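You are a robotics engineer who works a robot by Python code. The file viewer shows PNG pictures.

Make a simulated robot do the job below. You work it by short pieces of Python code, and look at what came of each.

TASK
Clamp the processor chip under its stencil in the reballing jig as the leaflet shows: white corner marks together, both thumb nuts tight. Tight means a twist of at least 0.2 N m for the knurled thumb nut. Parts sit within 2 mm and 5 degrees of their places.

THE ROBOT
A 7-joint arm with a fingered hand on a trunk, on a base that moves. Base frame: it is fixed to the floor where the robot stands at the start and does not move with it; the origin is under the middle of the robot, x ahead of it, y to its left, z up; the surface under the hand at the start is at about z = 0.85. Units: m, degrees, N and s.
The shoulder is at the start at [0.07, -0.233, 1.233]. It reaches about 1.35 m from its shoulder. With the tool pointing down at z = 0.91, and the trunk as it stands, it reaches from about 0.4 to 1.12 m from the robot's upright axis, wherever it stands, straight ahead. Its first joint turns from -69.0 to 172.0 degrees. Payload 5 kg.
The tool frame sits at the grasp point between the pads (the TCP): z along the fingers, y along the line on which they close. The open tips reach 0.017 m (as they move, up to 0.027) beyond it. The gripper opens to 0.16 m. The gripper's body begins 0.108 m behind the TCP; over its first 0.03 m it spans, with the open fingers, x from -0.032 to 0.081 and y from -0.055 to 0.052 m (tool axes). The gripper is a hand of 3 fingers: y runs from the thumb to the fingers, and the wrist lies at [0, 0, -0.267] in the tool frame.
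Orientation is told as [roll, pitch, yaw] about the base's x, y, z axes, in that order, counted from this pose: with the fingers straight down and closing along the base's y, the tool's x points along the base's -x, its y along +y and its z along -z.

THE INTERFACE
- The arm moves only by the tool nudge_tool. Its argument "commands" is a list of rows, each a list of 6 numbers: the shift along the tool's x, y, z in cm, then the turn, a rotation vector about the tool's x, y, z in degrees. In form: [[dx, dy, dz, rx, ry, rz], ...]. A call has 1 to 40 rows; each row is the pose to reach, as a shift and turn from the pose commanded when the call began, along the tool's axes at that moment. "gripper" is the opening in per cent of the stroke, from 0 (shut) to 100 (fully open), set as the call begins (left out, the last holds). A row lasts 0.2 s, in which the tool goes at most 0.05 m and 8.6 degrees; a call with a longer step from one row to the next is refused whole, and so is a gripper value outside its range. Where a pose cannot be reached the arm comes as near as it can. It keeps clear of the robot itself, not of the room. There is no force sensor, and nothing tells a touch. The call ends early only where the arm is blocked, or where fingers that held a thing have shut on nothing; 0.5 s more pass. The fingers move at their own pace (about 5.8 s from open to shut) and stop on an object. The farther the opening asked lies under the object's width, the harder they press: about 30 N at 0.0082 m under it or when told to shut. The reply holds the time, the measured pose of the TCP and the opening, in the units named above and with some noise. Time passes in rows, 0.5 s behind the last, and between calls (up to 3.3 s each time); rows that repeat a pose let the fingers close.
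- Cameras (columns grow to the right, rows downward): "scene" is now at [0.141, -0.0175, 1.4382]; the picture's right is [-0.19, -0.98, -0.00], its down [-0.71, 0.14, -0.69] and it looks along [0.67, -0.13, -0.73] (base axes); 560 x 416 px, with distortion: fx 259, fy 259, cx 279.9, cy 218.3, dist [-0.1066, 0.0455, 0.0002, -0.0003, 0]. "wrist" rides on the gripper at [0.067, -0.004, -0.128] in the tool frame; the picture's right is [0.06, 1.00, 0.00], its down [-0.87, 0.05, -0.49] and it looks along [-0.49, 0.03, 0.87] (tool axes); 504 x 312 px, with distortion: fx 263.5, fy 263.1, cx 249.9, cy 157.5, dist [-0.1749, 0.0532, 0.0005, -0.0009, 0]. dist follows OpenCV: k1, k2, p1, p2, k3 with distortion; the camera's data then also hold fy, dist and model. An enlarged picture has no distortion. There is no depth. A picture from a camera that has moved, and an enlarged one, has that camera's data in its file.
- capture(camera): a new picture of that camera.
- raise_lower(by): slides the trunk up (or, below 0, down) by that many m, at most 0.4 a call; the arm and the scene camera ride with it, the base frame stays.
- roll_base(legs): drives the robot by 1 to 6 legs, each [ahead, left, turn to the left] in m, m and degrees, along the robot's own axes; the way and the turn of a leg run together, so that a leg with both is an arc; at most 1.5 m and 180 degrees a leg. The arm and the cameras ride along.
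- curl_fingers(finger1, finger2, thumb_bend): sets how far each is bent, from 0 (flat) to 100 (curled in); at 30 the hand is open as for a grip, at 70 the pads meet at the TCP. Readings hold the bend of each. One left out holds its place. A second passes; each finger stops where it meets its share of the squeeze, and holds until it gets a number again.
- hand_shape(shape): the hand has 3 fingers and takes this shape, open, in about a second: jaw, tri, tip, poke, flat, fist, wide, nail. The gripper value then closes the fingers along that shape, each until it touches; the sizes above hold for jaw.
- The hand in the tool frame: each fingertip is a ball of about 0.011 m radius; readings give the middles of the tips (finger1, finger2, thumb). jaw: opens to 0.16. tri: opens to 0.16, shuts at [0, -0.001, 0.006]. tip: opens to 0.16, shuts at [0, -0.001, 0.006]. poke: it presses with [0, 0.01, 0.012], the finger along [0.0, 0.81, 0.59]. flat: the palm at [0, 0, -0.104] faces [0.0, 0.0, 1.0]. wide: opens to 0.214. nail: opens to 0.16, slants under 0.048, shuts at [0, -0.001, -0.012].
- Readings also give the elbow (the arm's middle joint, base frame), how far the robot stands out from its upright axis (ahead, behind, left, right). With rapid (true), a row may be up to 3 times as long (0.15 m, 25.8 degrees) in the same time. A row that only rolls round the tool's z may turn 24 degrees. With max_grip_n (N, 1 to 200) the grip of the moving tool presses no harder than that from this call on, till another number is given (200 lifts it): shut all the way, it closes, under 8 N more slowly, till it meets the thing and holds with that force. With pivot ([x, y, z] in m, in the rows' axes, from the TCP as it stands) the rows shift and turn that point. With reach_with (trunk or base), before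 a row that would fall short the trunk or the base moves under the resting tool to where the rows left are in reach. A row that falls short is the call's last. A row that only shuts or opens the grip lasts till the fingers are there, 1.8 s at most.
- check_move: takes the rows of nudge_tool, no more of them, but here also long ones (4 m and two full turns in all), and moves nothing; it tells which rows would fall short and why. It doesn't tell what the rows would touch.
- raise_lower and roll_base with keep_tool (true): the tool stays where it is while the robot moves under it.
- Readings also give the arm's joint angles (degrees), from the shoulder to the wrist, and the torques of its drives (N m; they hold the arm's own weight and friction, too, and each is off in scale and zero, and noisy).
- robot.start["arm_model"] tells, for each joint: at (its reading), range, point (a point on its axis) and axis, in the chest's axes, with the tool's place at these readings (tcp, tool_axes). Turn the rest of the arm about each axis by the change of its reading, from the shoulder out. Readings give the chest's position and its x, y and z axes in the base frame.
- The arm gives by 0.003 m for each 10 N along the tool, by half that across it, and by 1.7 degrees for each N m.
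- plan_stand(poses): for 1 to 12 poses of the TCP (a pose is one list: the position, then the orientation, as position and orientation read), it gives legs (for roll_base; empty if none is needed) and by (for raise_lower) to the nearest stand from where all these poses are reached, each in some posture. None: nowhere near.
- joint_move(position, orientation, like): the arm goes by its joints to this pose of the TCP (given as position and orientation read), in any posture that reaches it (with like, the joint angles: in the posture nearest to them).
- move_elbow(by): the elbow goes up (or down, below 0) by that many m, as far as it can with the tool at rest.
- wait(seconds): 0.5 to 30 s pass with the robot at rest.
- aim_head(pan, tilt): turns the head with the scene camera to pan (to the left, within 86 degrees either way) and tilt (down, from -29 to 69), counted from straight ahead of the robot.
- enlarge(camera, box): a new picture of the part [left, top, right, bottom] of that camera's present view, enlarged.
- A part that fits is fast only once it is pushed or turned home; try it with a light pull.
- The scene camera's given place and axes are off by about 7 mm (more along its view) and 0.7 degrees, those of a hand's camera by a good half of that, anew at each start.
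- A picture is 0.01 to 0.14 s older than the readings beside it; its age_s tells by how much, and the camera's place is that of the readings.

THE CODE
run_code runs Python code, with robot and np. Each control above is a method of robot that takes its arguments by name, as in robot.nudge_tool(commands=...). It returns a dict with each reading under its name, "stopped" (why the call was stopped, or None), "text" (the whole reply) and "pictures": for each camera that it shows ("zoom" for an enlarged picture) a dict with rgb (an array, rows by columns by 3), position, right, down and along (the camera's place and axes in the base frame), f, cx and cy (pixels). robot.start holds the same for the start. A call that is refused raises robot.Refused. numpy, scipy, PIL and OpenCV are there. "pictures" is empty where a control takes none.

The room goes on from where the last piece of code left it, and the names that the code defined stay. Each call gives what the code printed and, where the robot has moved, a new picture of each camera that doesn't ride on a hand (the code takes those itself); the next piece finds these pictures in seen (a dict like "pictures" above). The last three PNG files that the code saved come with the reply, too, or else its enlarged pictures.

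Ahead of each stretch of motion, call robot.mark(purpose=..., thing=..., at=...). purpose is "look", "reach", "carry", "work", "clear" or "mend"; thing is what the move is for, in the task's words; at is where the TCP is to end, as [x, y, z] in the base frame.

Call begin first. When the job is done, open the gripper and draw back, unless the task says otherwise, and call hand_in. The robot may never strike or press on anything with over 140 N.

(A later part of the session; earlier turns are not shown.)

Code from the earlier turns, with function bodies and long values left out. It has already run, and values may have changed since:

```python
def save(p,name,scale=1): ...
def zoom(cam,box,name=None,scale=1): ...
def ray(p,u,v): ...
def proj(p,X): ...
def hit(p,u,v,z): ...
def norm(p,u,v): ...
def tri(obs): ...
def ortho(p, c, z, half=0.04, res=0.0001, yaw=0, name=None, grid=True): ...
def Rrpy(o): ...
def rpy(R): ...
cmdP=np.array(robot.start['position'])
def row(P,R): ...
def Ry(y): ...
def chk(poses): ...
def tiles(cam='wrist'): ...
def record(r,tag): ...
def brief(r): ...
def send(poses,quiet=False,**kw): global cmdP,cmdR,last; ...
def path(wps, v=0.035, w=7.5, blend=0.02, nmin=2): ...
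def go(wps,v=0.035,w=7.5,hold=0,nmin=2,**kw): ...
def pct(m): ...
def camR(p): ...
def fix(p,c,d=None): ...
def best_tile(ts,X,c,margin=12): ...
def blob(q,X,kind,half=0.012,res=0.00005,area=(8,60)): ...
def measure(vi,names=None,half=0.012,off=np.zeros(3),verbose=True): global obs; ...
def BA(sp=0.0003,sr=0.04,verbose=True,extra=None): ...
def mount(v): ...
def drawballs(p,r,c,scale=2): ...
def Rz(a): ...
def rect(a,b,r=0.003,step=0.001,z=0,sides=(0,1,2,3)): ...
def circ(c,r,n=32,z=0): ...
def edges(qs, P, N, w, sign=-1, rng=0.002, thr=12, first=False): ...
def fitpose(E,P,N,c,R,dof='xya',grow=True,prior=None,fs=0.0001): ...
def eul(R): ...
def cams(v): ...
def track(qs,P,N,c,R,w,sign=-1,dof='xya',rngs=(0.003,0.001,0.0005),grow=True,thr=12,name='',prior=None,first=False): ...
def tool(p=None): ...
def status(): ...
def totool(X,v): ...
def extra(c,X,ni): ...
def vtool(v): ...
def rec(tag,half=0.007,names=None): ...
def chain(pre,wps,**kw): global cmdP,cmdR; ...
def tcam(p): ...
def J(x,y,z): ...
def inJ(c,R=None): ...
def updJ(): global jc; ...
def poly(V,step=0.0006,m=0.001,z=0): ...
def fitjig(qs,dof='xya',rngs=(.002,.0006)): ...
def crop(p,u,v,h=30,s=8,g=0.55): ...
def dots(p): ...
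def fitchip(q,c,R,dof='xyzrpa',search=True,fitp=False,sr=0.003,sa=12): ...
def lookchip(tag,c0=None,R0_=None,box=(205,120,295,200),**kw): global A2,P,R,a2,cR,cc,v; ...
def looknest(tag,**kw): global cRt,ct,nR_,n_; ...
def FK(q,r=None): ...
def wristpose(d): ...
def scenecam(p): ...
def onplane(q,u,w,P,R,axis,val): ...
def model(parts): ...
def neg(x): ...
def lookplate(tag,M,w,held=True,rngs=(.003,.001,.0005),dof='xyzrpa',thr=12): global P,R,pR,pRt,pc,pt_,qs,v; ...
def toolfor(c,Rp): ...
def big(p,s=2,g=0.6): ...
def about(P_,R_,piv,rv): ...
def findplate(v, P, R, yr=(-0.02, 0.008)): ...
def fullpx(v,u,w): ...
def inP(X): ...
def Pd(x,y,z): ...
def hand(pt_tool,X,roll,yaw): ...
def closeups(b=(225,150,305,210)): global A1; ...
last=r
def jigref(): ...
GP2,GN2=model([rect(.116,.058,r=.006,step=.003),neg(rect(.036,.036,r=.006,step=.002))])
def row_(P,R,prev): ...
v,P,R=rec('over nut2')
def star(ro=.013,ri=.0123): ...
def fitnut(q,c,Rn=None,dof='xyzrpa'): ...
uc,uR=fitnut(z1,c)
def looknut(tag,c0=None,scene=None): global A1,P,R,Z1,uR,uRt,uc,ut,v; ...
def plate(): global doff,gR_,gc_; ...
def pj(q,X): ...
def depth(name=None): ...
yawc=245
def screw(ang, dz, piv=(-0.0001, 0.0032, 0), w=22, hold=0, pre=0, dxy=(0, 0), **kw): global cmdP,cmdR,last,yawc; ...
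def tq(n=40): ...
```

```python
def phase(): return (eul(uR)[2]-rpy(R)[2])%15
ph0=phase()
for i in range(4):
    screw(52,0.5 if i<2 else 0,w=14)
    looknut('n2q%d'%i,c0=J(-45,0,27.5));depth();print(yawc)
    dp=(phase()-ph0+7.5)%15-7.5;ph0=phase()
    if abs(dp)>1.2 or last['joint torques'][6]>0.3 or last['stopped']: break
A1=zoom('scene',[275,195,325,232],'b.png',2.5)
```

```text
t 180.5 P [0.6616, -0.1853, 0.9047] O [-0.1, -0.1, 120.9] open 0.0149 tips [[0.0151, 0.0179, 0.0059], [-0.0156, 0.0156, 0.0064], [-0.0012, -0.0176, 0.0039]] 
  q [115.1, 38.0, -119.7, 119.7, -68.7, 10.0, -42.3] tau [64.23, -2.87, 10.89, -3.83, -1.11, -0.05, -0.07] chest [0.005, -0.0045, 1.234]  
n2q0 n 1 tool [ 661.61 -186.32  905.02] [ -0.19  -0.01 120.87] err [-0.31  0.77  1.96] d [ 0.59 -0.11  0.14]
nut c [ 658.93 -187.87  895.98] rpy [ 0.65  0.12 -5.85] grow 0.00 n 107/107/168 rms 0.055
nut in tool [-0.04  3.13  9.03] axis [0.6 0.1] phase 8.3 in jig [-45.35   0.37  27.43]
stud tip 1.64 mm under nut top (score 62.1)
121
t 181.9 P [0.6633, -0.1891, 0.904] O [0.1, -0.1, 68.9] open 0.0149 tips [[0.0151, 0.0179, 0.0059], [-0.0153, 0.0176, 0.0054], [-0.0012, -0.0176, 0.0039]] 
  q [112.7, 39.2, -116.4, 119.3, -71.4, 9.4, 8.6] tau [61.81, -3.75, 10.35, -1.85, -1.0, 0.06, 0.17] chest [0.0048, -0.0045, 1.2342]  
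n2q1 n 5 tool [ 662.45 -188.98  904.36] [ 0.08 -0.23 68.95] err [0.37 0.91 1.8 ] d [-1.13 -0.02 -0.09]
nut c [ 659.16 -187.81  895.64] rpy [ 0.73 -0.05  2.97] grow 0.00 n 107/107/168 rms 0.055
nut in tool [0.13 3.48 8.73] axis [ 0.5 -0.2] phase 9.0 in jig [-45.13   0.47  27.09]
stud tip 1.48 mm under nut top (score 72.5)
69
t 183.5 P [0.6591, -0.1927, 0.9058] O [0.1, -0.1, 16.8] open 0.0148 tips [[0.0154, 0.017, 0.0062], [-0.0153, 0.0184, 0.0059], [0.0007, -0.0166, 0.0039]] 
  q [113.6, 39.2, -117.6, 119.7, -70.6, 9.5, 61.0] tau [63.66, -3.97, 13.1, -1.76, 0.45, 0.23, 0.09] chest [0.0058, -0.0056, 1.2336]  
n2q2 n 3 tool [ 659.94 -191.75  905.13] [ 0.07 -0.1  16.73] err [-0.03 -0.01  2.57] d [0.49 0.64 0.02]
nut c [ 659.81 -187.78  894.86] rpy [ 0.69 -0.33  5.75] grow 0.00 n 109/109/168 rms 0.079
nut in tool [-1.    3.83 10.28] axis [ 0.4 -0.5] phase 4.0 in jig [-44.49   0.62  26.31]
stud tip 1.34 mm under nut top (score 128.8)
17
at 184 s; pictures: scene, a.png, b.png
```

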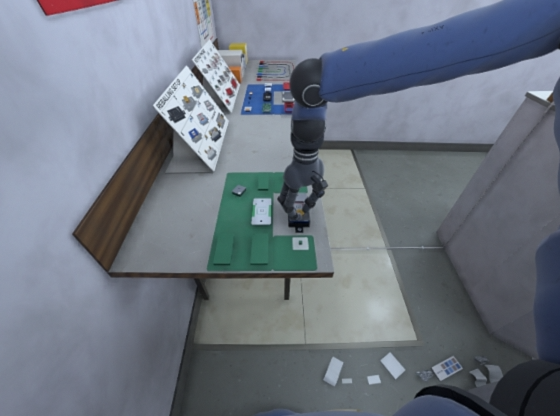

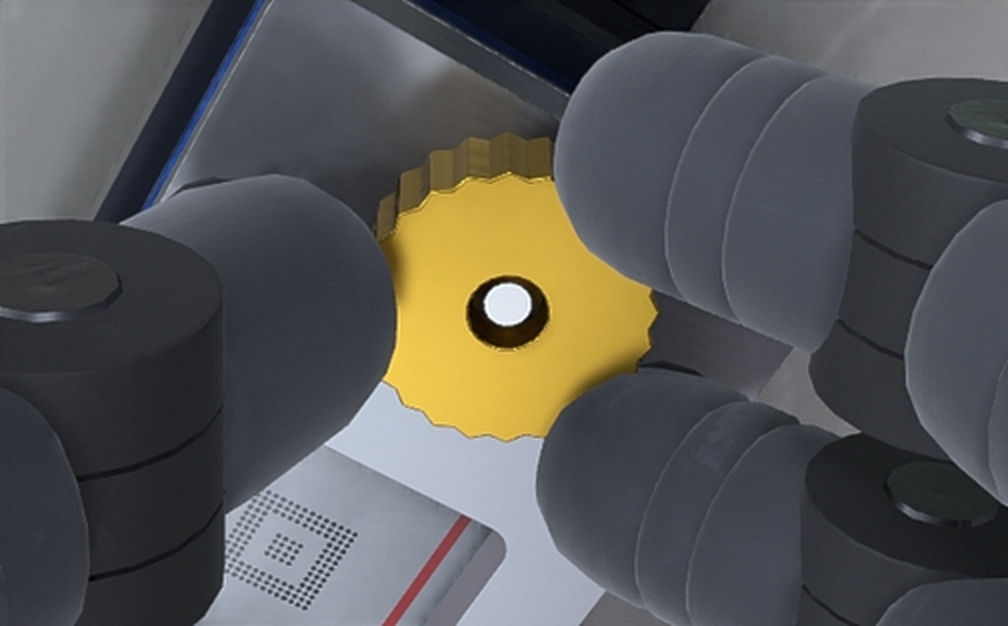

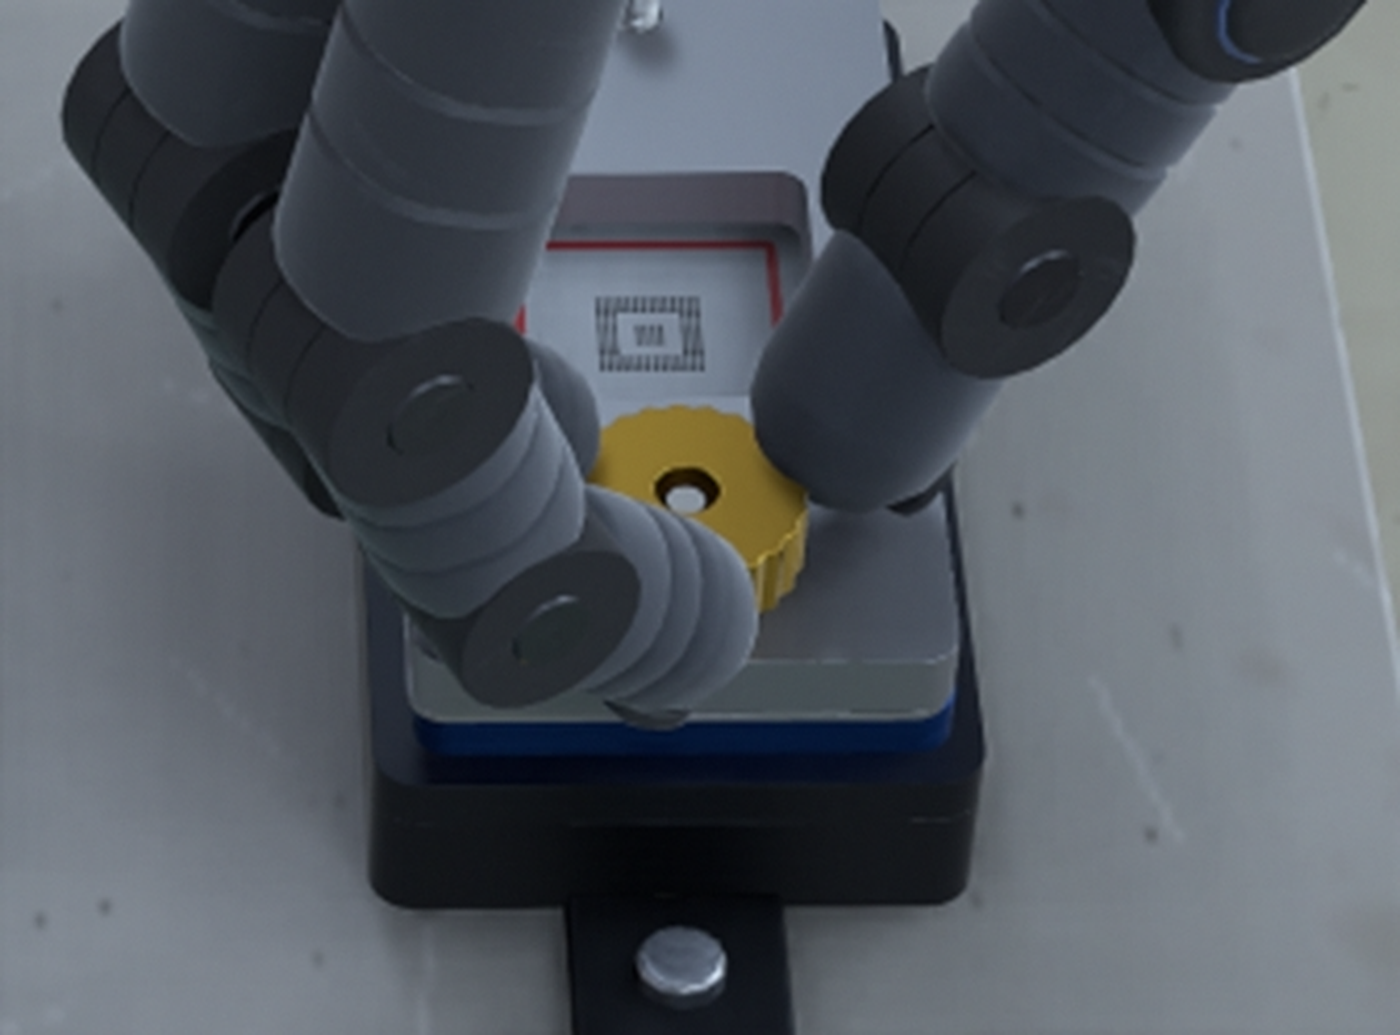

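```python
print((GP2.min(0)*1000).round(1),(GP2.max(0)*1000).round(1),cmdP)
tt=[robot.wait(seconds=0.5) for i in range(3)];print([r['joint torques'][6] for r in tt],[r['orientation'][2] for r in tt],[r['position'][2] for r in tt])
screw(0,1.0,pre=1,gripper=pct(0.025))
looknut('n2r',c0=J(-45,0,27.3),scene=[275,195,325,232]);st=plate();depth();print(yawc,cmdP)
```

```text
[-58. -29.   0.] [58. 29.  0.] [ 0.66   -0.1917  0.9026]
[0.02, 0.0, 0.35] [16.9, 16.9, 16.9] [0.9058, 0.9058, 0.9058]
t 186.7 P [0.6601, -0.1908, 0.9039] O [0.1, -0.1, 16.8] open 0.0249 tips [[0.0152, 0.0223, 0.0062], [-0.0152, 0.0229, 0.006], [0.0003, -0.0246, 0.004]] 
  q [113.4, 39.1, -117.6, 119.7, -70.5, 9.3, 61.0] tau [63.22, -6.08, 11.48, -1.92, 0.16, 0.33, 0.02] chest [0.006, -0.0057, 1.2336]  
n2r n 3 tool [ 660.53 -191.47  903.26] [ 0.16 -0.09 16.8 ] err [0.56 0.27 1.69] d [-0.03  0.07  0.13]
nut c [ 659.86 -187.98  894.89] rpy [ 0.75 -0.43  6.16] grow 0.00 n 168/168/168 rms 0.053
nut in tool [-0.36  3.51  8.38] axis [ 0.5 -0.5] phase 4.4 in jig [-44.41   0.43  26.34]
row 0.00 n 89/94/142 rms 0.098 plate [ 0.02  0.07 14.9 ] [0.  0.  0.2] | nut top rel stud [ 0.83  0.33 26.34] bottom [ 0.88  0.52 13.34]
stud tip 1.38 mm under nut top (score 129.0)
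17 [ 0.66   -0.1917  0.9016]
at 187 s; pictures: scene, a.png, b.png
```

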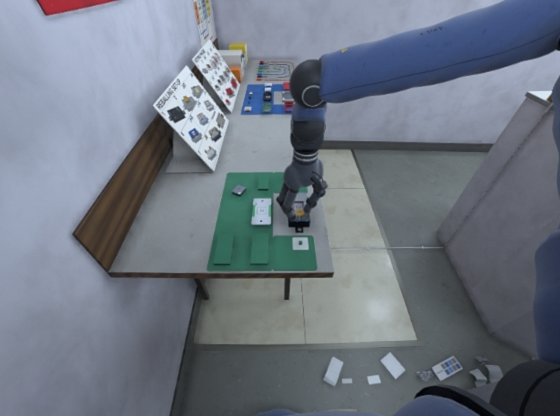

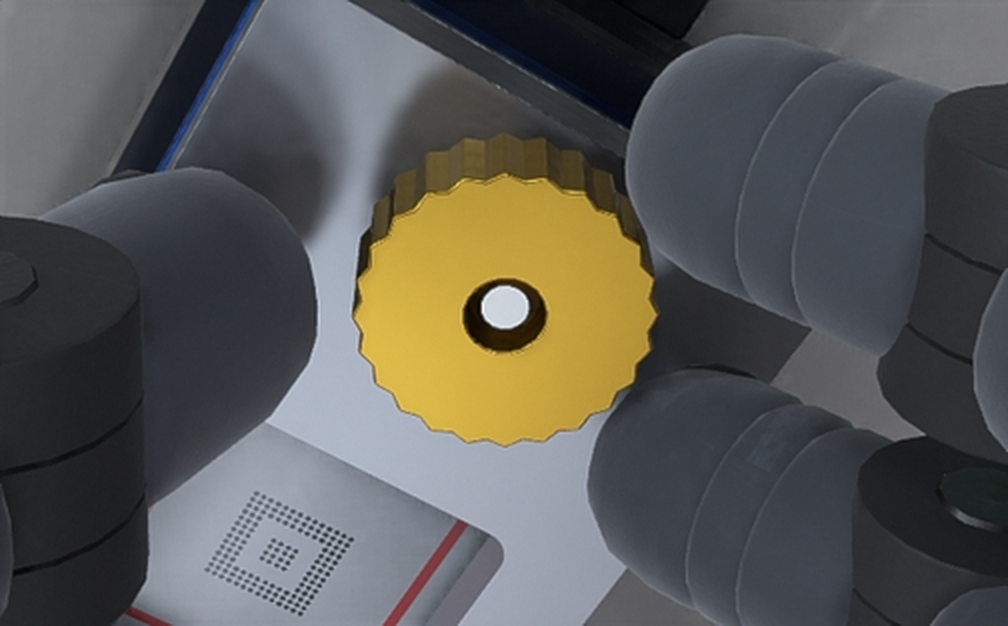

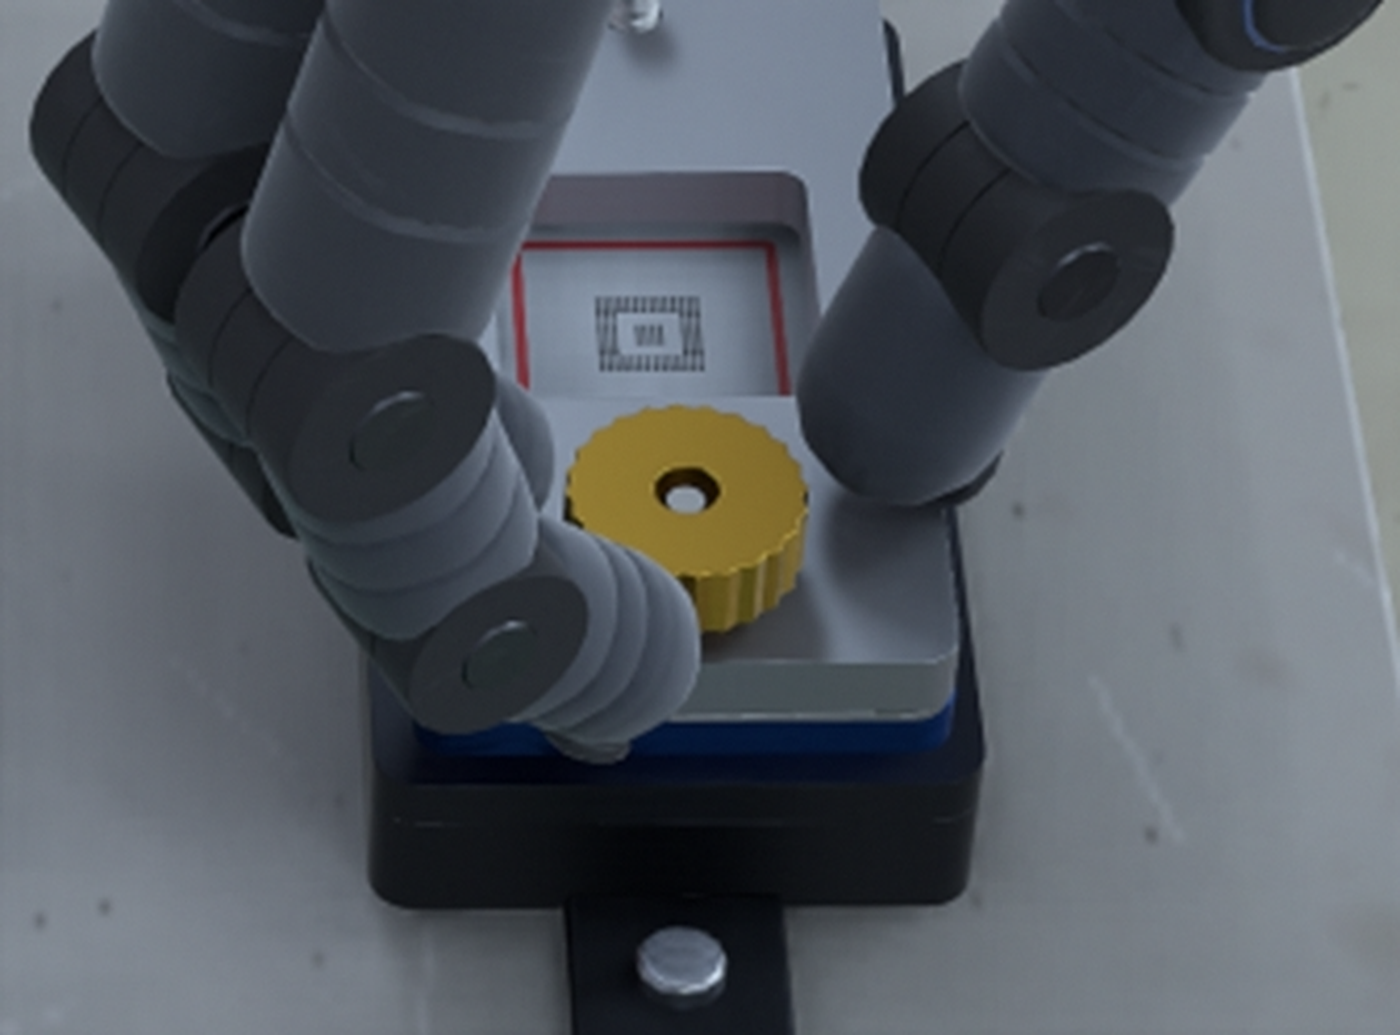

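```python
def nyaw(): return eul(uR)[2]%15
print('before',nyaw())
screw(7,0.7,pre=2,gripper=0,max_grip_n=26,w=3)
looknut('n2s',c0=J(-45,0,27.3),scene=[275,195,325,232]);print('nut yaw',nyaw(),yawc)
tt=[robot.wait(seconds=0.5) for i in range(3)];print([r['joint torques'][6] for r in tt],[r['orientation'][2] for r in tt],[r['position'][2] for r in tt])
```

```text
before 6.163920876802367
t 189.0 P [0.659, -0.1919, 0.9032] O [0.0, 0.1, 10.1] open 0.0166 tips [[0.0158, 0.0166, 0.0059], [-0.0148, 0.0164, 0.0062], [0.0006, -0.0183, 0.0038]] 
  q [112.9, 39.2, -117.0, 119.7, -71.1, 9.2, 67.7] tau [63.19, -5.5, 13.19, -4.59, 0.22, -0.21, -0.06] chest [0.0057, -0.0059, 1.2335]  
n2s n 2 tool [ 659.41 -190.79  902.69] [-0.04  0.06 10.08] err [-0.17  1.03  1.83] d [ 0.54 -0.21 -0.24]
nut c [ 659.97 -187.57  894.96] rpy [ 0.39 -0.35  4.26] grow 0.00 n 108/108/168 rms 0.072
nut in tool [-1.12  3.08  7.73] axis [ 0.4 -0.4] phase 9.2 in jig [-44.37   0.86  26.41]
nut yaw 4.261019183986324 10
[0.11, 0.22, 0.37] [10.1, 10.1, 10.1] [0.9032, 0.9032, 0.9032]
at 191 s; pictures: scene, a.png, b.png
```

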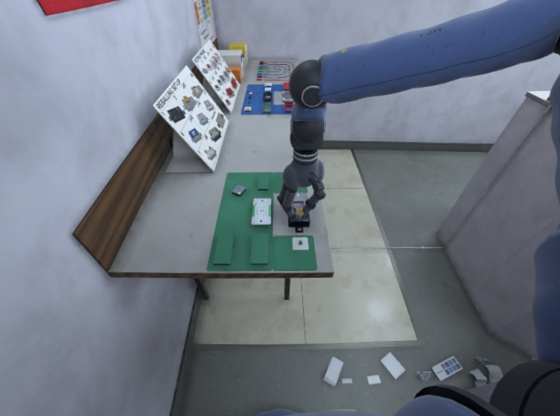

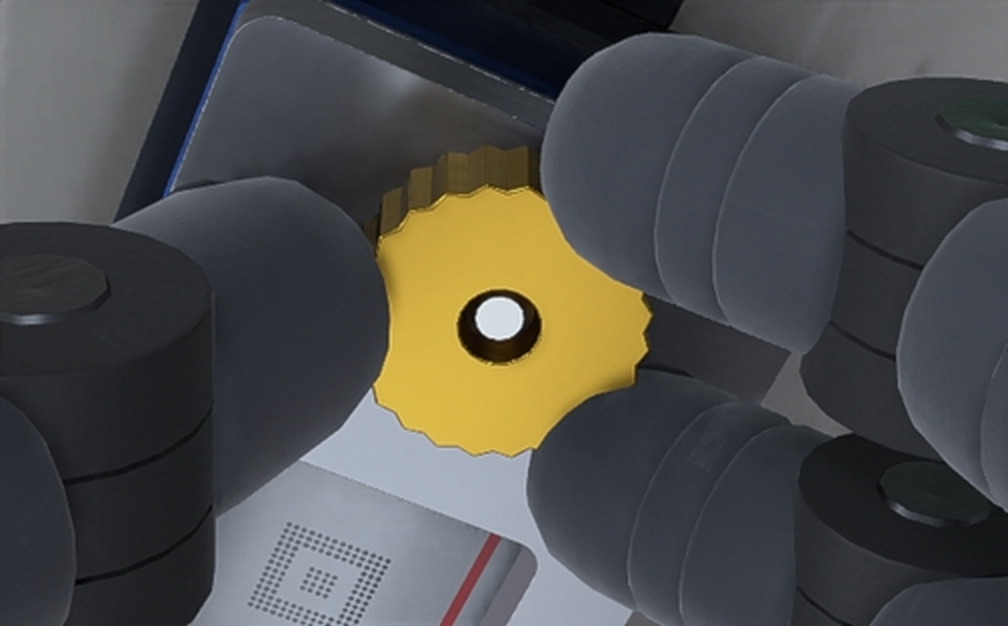

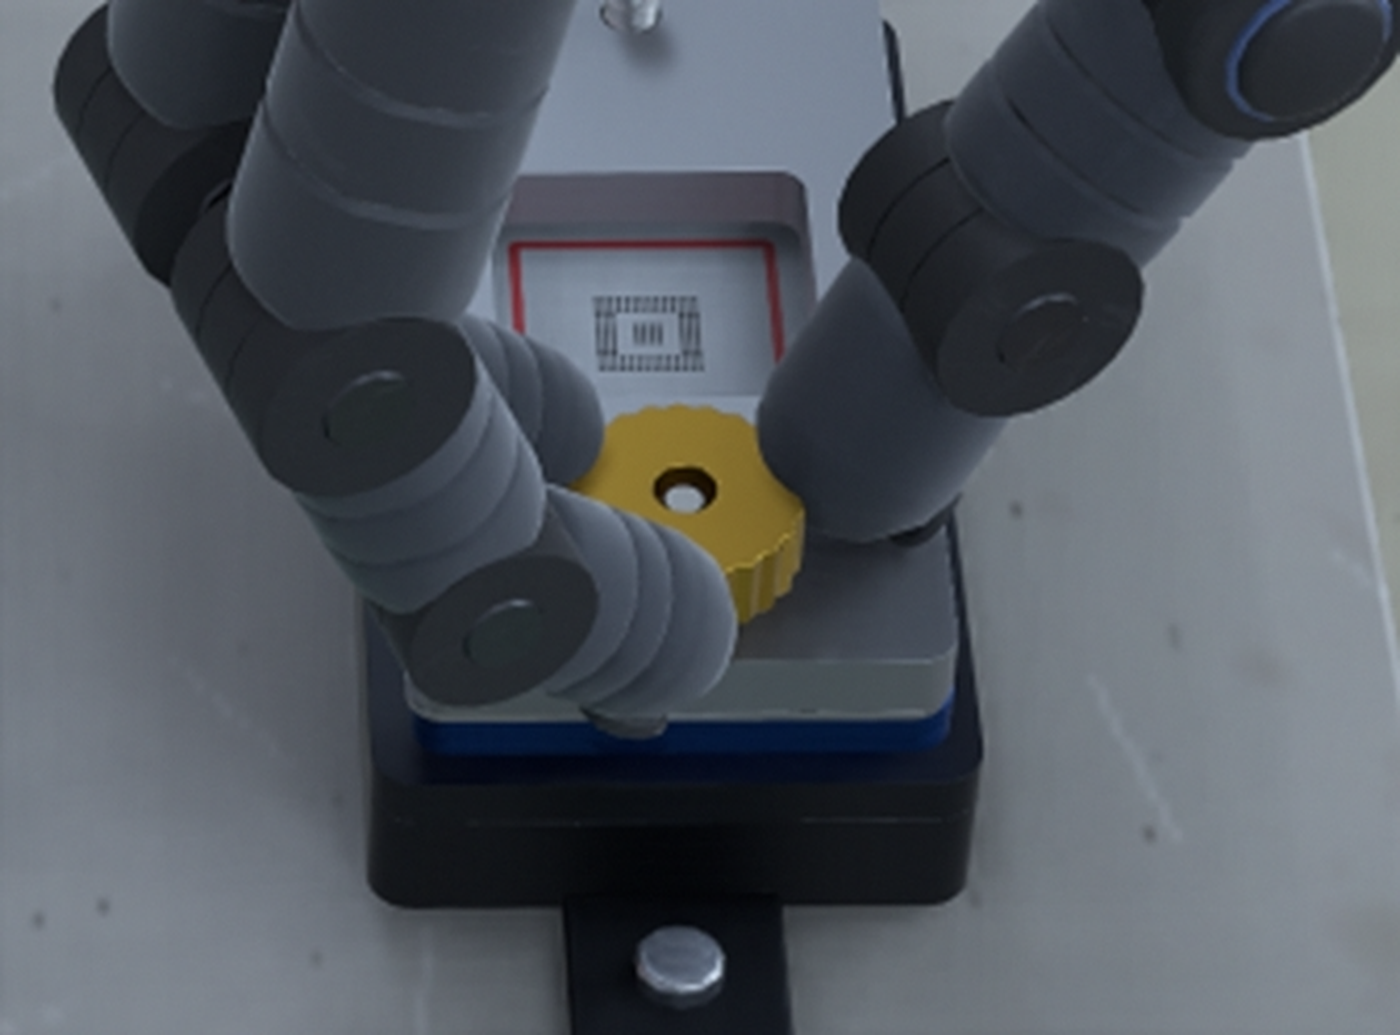

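```python
def tq(n=3):
    tt=[last]+[robot.wait(seconds=0.5) for i in range(n)];t7=[r['joint torques'][6] for r in tt]
    print('tau7',t7,'mean %.2f'%np.mean(t7),'lag %.2f'%np.mean([(r['orientation'][2]-yawc+180)%360-180 for r in tt]),'z',tt[-1]['position'][2])
screw(8,0,w=3)
looknut('n2t',c0=J(-45,0,27.3),scene=[275,195,325,232]);print('nut yaw',nyaw(),yawc);tq()
```

```text
t 191.8 P [0.6581, -0.191, 0.9037] O [0.1, 0.0, 2.2] open 0.0164 tips [[0.0158, 0.0166, 0.0059], [-0.0148, 0.0164, 0.0062], [0.0008, -0.0177, 0.0025]] 
  q [112.4, 39.5, -116.2, 119.8, -71.7, 9.0, 75.5] tau [63.38, -2.83, 11.25, -3.14, 0.02, -0.33, 0.03] chest [0.0058, -0.0058, 1.2335]  
n2t n 1 tool [ 659.36 -191.27  902.81] [0.12 0.06 2.37] err [0.22 0.58 1.95] d [-0.03  0.4  -0.04]
nut c [ 660.58 -188.05  894.8 ] rpy [ 0.79 -0.28 -1.36] grow 0.00 n 107/107/168 rms 0.070
nut in tool [-1.36  3.16  8.02] axis [ 0.4 -0.6] phase 11.3 in jig [-43.69   0.5   26.25]
nut yaw 13.644512645756535 2
tau7 [0.03, 0.35, -0.1, 0.35] mean 0.16 lag 0.12 z 0.9038
at 193 s; pictures: scene, a.png, b.png
```

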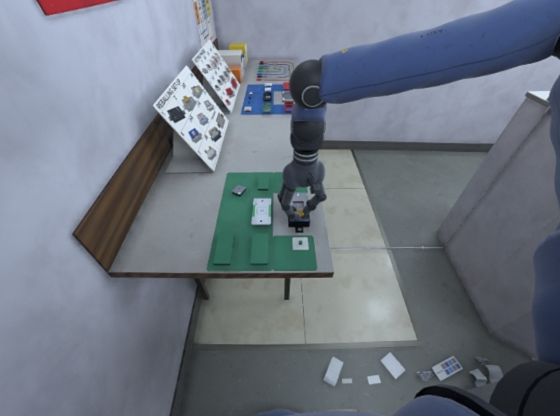

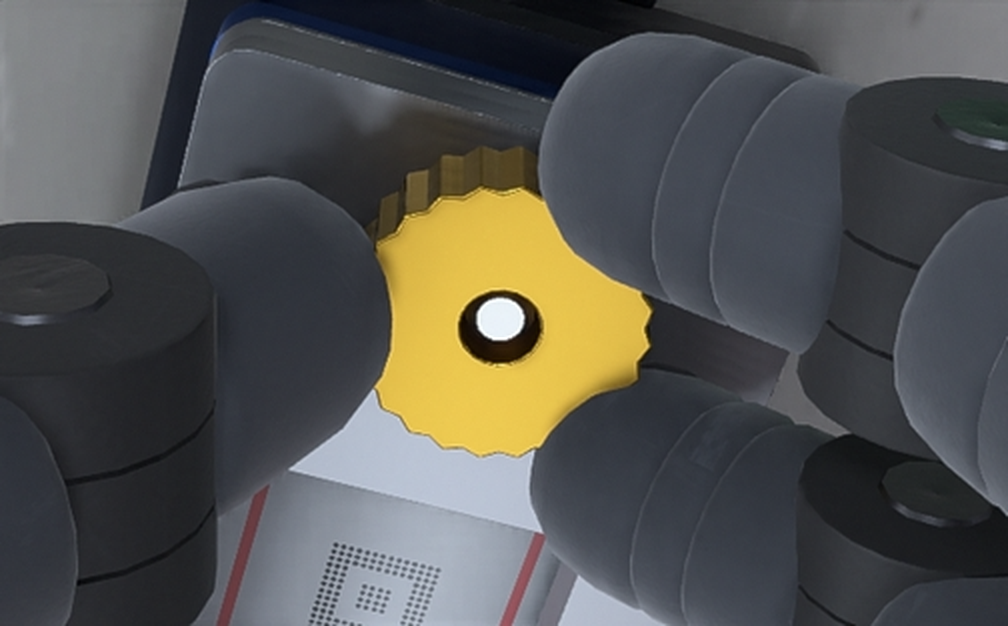

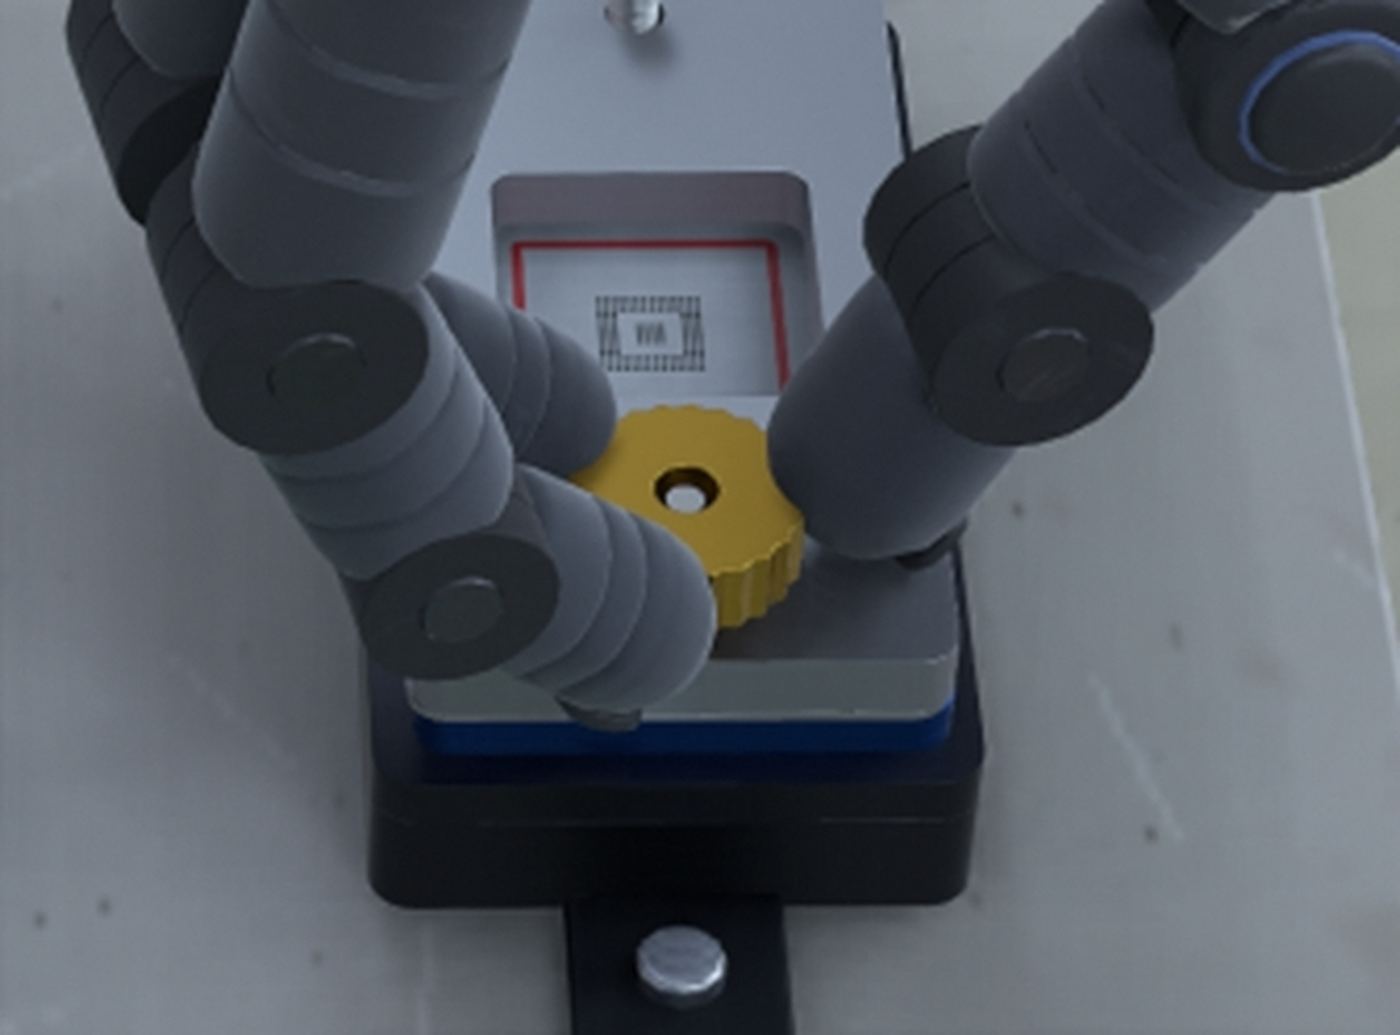

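```python
screw(12,0.3,w=4)
looknut('n2u',c0=J(-45,0,27.3),scene=[275,195,325,232]);print('nut yaw',nyaw(),yawc);tq()
```

```text
t 194.6 P [0.6581, -0.1904, 0.9022] O [-0.1, 0.0, -9.9] open 0.0159 tips [[0.0151, 0.0149, 0.0053], [-0.0149, 0.0188, 0.006], [0.0008, -0.0177, 0.0025]] 
  q [112.3, 39.5, -116.0, 119.8, -72.0, 8.9, 87.8] tau [63.48, -4.46, 11.49, -1.6, -0.12, -0.4, 0.52] chest [0.004, -0.0039, 1.2336]  
n2u n 2 tool [ 657.79 -191.03  902.8 ] [-0.08  0.01 -9.87] err [-0.68  0.75  2.23] d [-0.5   0.66  0.1 ]
nut c [ 659.85 -188.12  895.21] rpy [ 0.84 -0.47  5.42] grow 0.00 n 106/106/168 rms 0.068
nut in tool [-1.53  3.23  7.58] axis [ 0.2 -1. ] phase 0.3 in jig [-44.4    0.3   26.66]
nut yaw 5.424980199828134 -10
tau7 [0.52, 0.32, 0.42, 0.34] mean 0.40 lag 0.02 z 0.9022
at 196 s; pictures: scene, a.png, b.png
```

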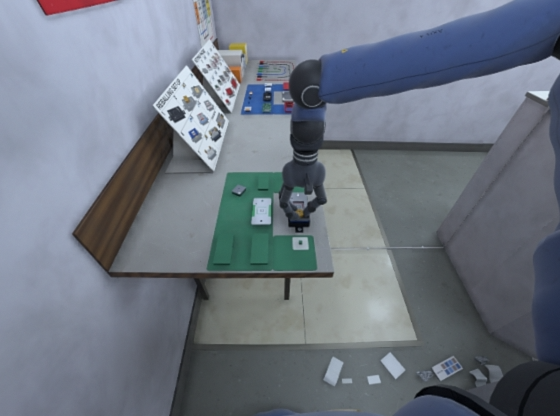

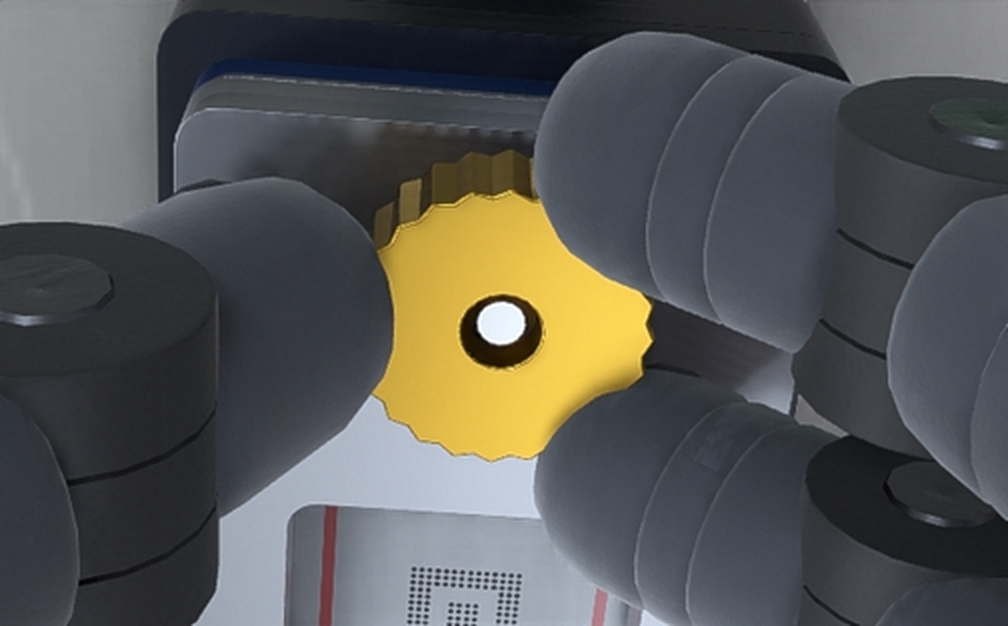

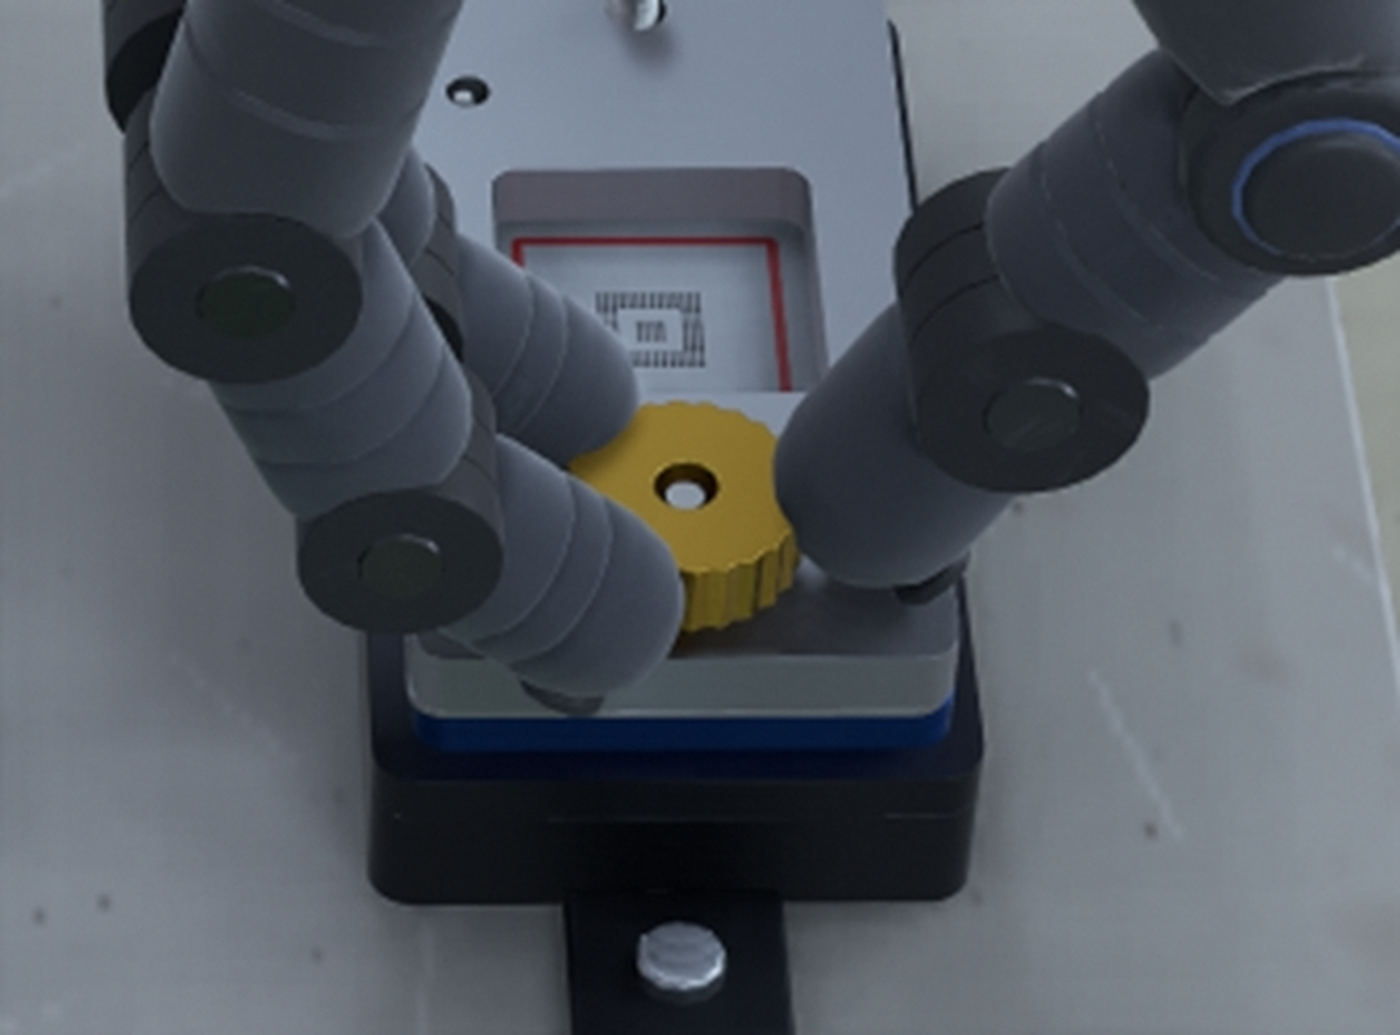

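```python
screw(11,0,w=4)
looknut('n2v',c0=J(-45,0,27.3),scene=[275,195,325,232]);print('nut yaw',nyaw(),yawc);tq(5)
```

```text
t 197.3 P [0.658, -0.1902, 0.903] O [0.1, 0.0, -20.7] open 0.0158 tips [[0.0151, 0.0149, 0.0053], [-0.0149, 0.0188, 0.006], [-0.0004, -0.0172, 0.0026]] 
  q [111.5, 39.9, -115.0, 120.0, -72.6, 8.6, 98.6] tau [62.2, -2.71, 11.93, -2.18, 0.48, -0.39, 0.27] chest [0.0041, -0.0038, 1.2337]  
n2v n 3 tool [ 657.12 -190.53  902.25] [  0.23  -0.07 -20.69] err [-0.77  1.07  1.68] d [ 0.18  0.27 -1.06]
nut c [ 659.71 -188.03  894.97] rpy [ 0.87 -0.55 -3.4 ] grow 0.00 n 105/105/168 rms 0.066
nut in tool [-1.53  3.23  7.29] axis [ 0.2 -0.8] phase 2.3 in jig [-44.55   0.36  26.42]
nut yaw 11.599098158789568 -21
tau7 [0.27, 0.56, 0.46, 0.52, 0.41, 0.78] mean 0.50 lag 0.30 z 0.903
at 200 s; pictures: scene, a.png, b.png
```

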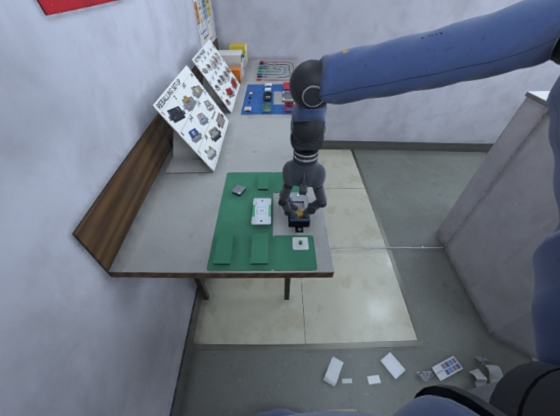

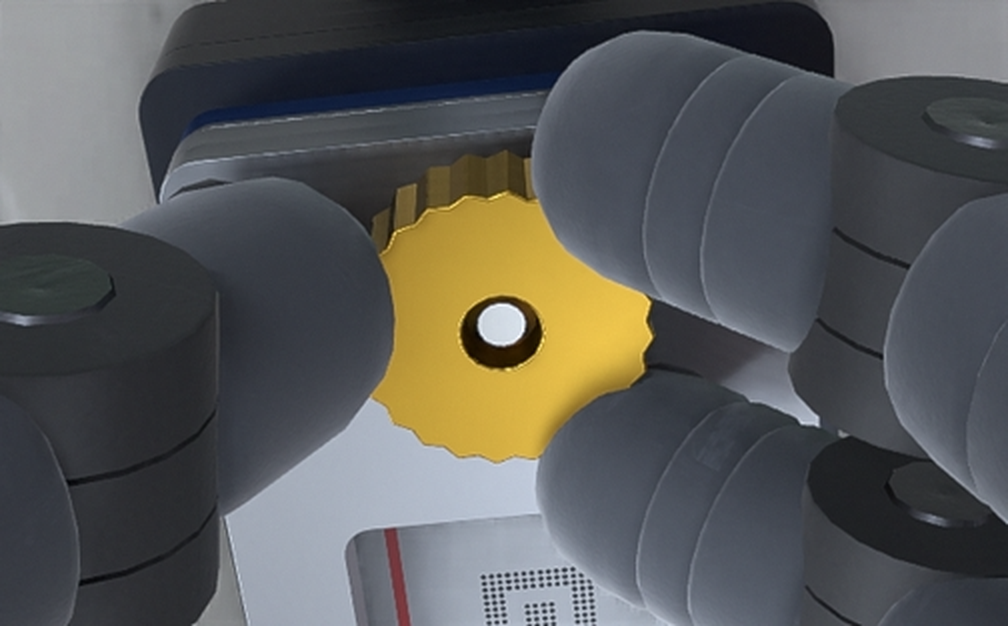

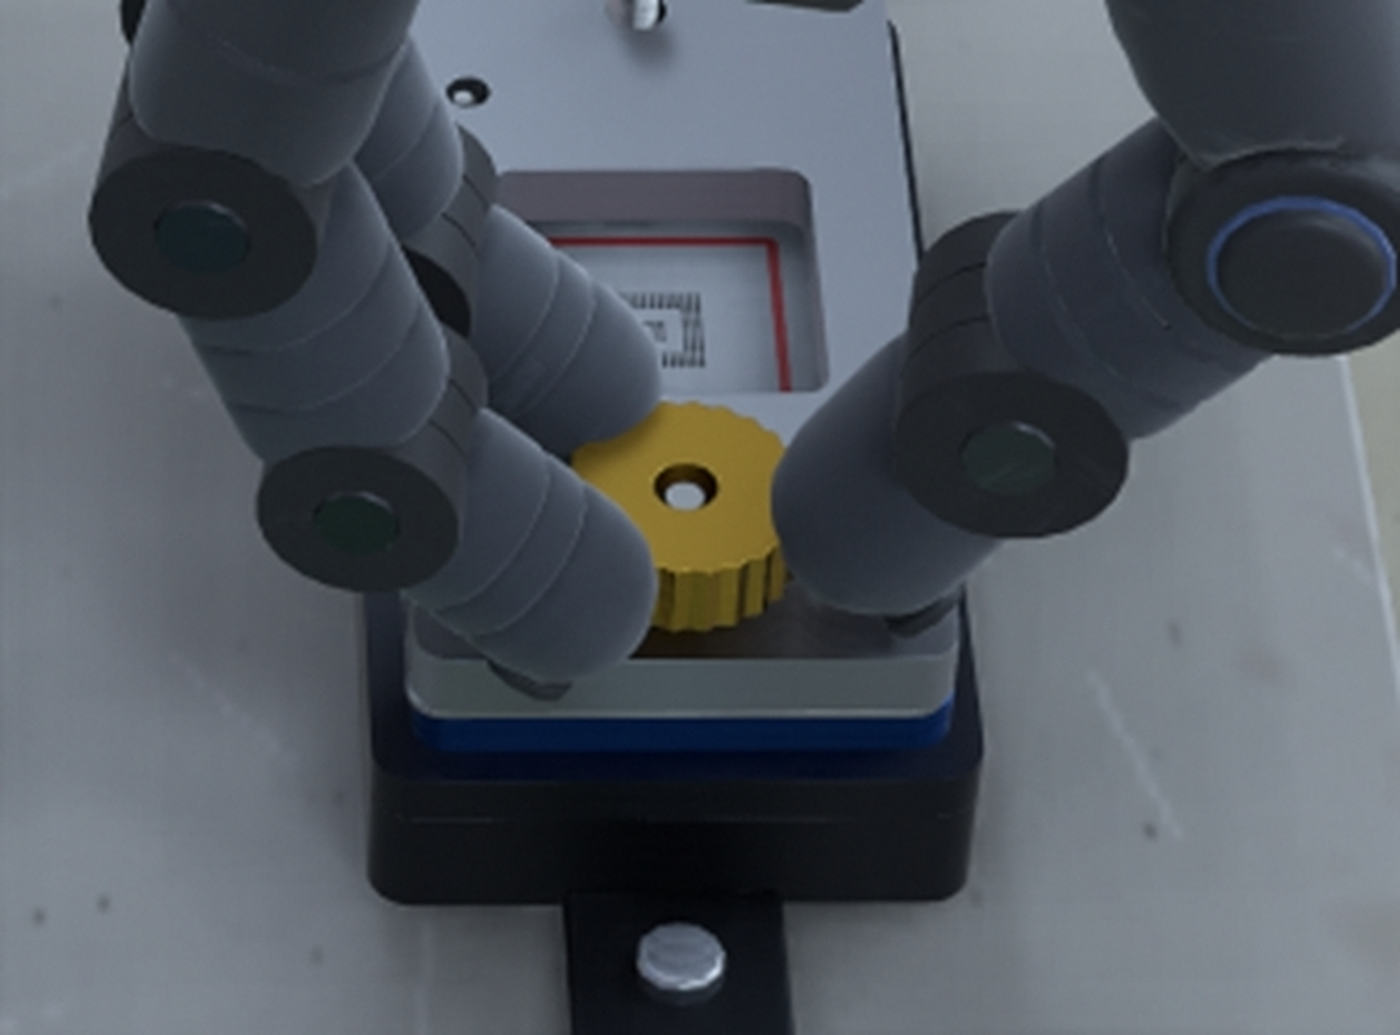

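```python
screw(10,0,w=4)
looknut('n2w',c0=J(-45,0,27.3),scene=[275,195,325,232]);print('nut yaw',nyaw(),yawc);tq(4);depth()
```

```text
t 201.2 P [0.6568, -0.191, 0.9023] O [0.2, 0.2, -30.9] open 0.0159 tips [[0.0151, 0.0149, 0.0053], [-0.0149, 0.0175, 0.0051], [-0.0006, -0.0178, 0.0019]] 
  q [112.8, 39.4, -116.8, 119.9, -71.1, 9.3, 109.0] tau [64.23, -4.42, 13.25, -3.9, 0.52, -0.65, 0.36] chest [0.004, -0.0036, 1.234]  
n2w n 3 tool [ 656.61 -190.33  903.21] [  0.07   0.2  -31.04] err [-0.79  1.02  2.65] d [-0.94 -0.51 -0.15]
nut c [ 659.13 -188.33  896.13] rpy [ 0.63 -0.09  0.71] grow 0.00 n 104/104/168 rms 0.061
nut in tool [-1.16  3.    7.08] axis [-0.1 -0.5] phase 1.8 in jig [-45.06  -0.04  27.58]
nut yaw 0.7077250556269017 -31
tau7 [0.36, 0.01, 0.21, 0.33, 0.28] mean 0.24 lag 0.10 z 0.9023
stud tip 1.38 mm under nut top (score 96.8)
at 203 s; pictures: scene, a.png, b.png
```

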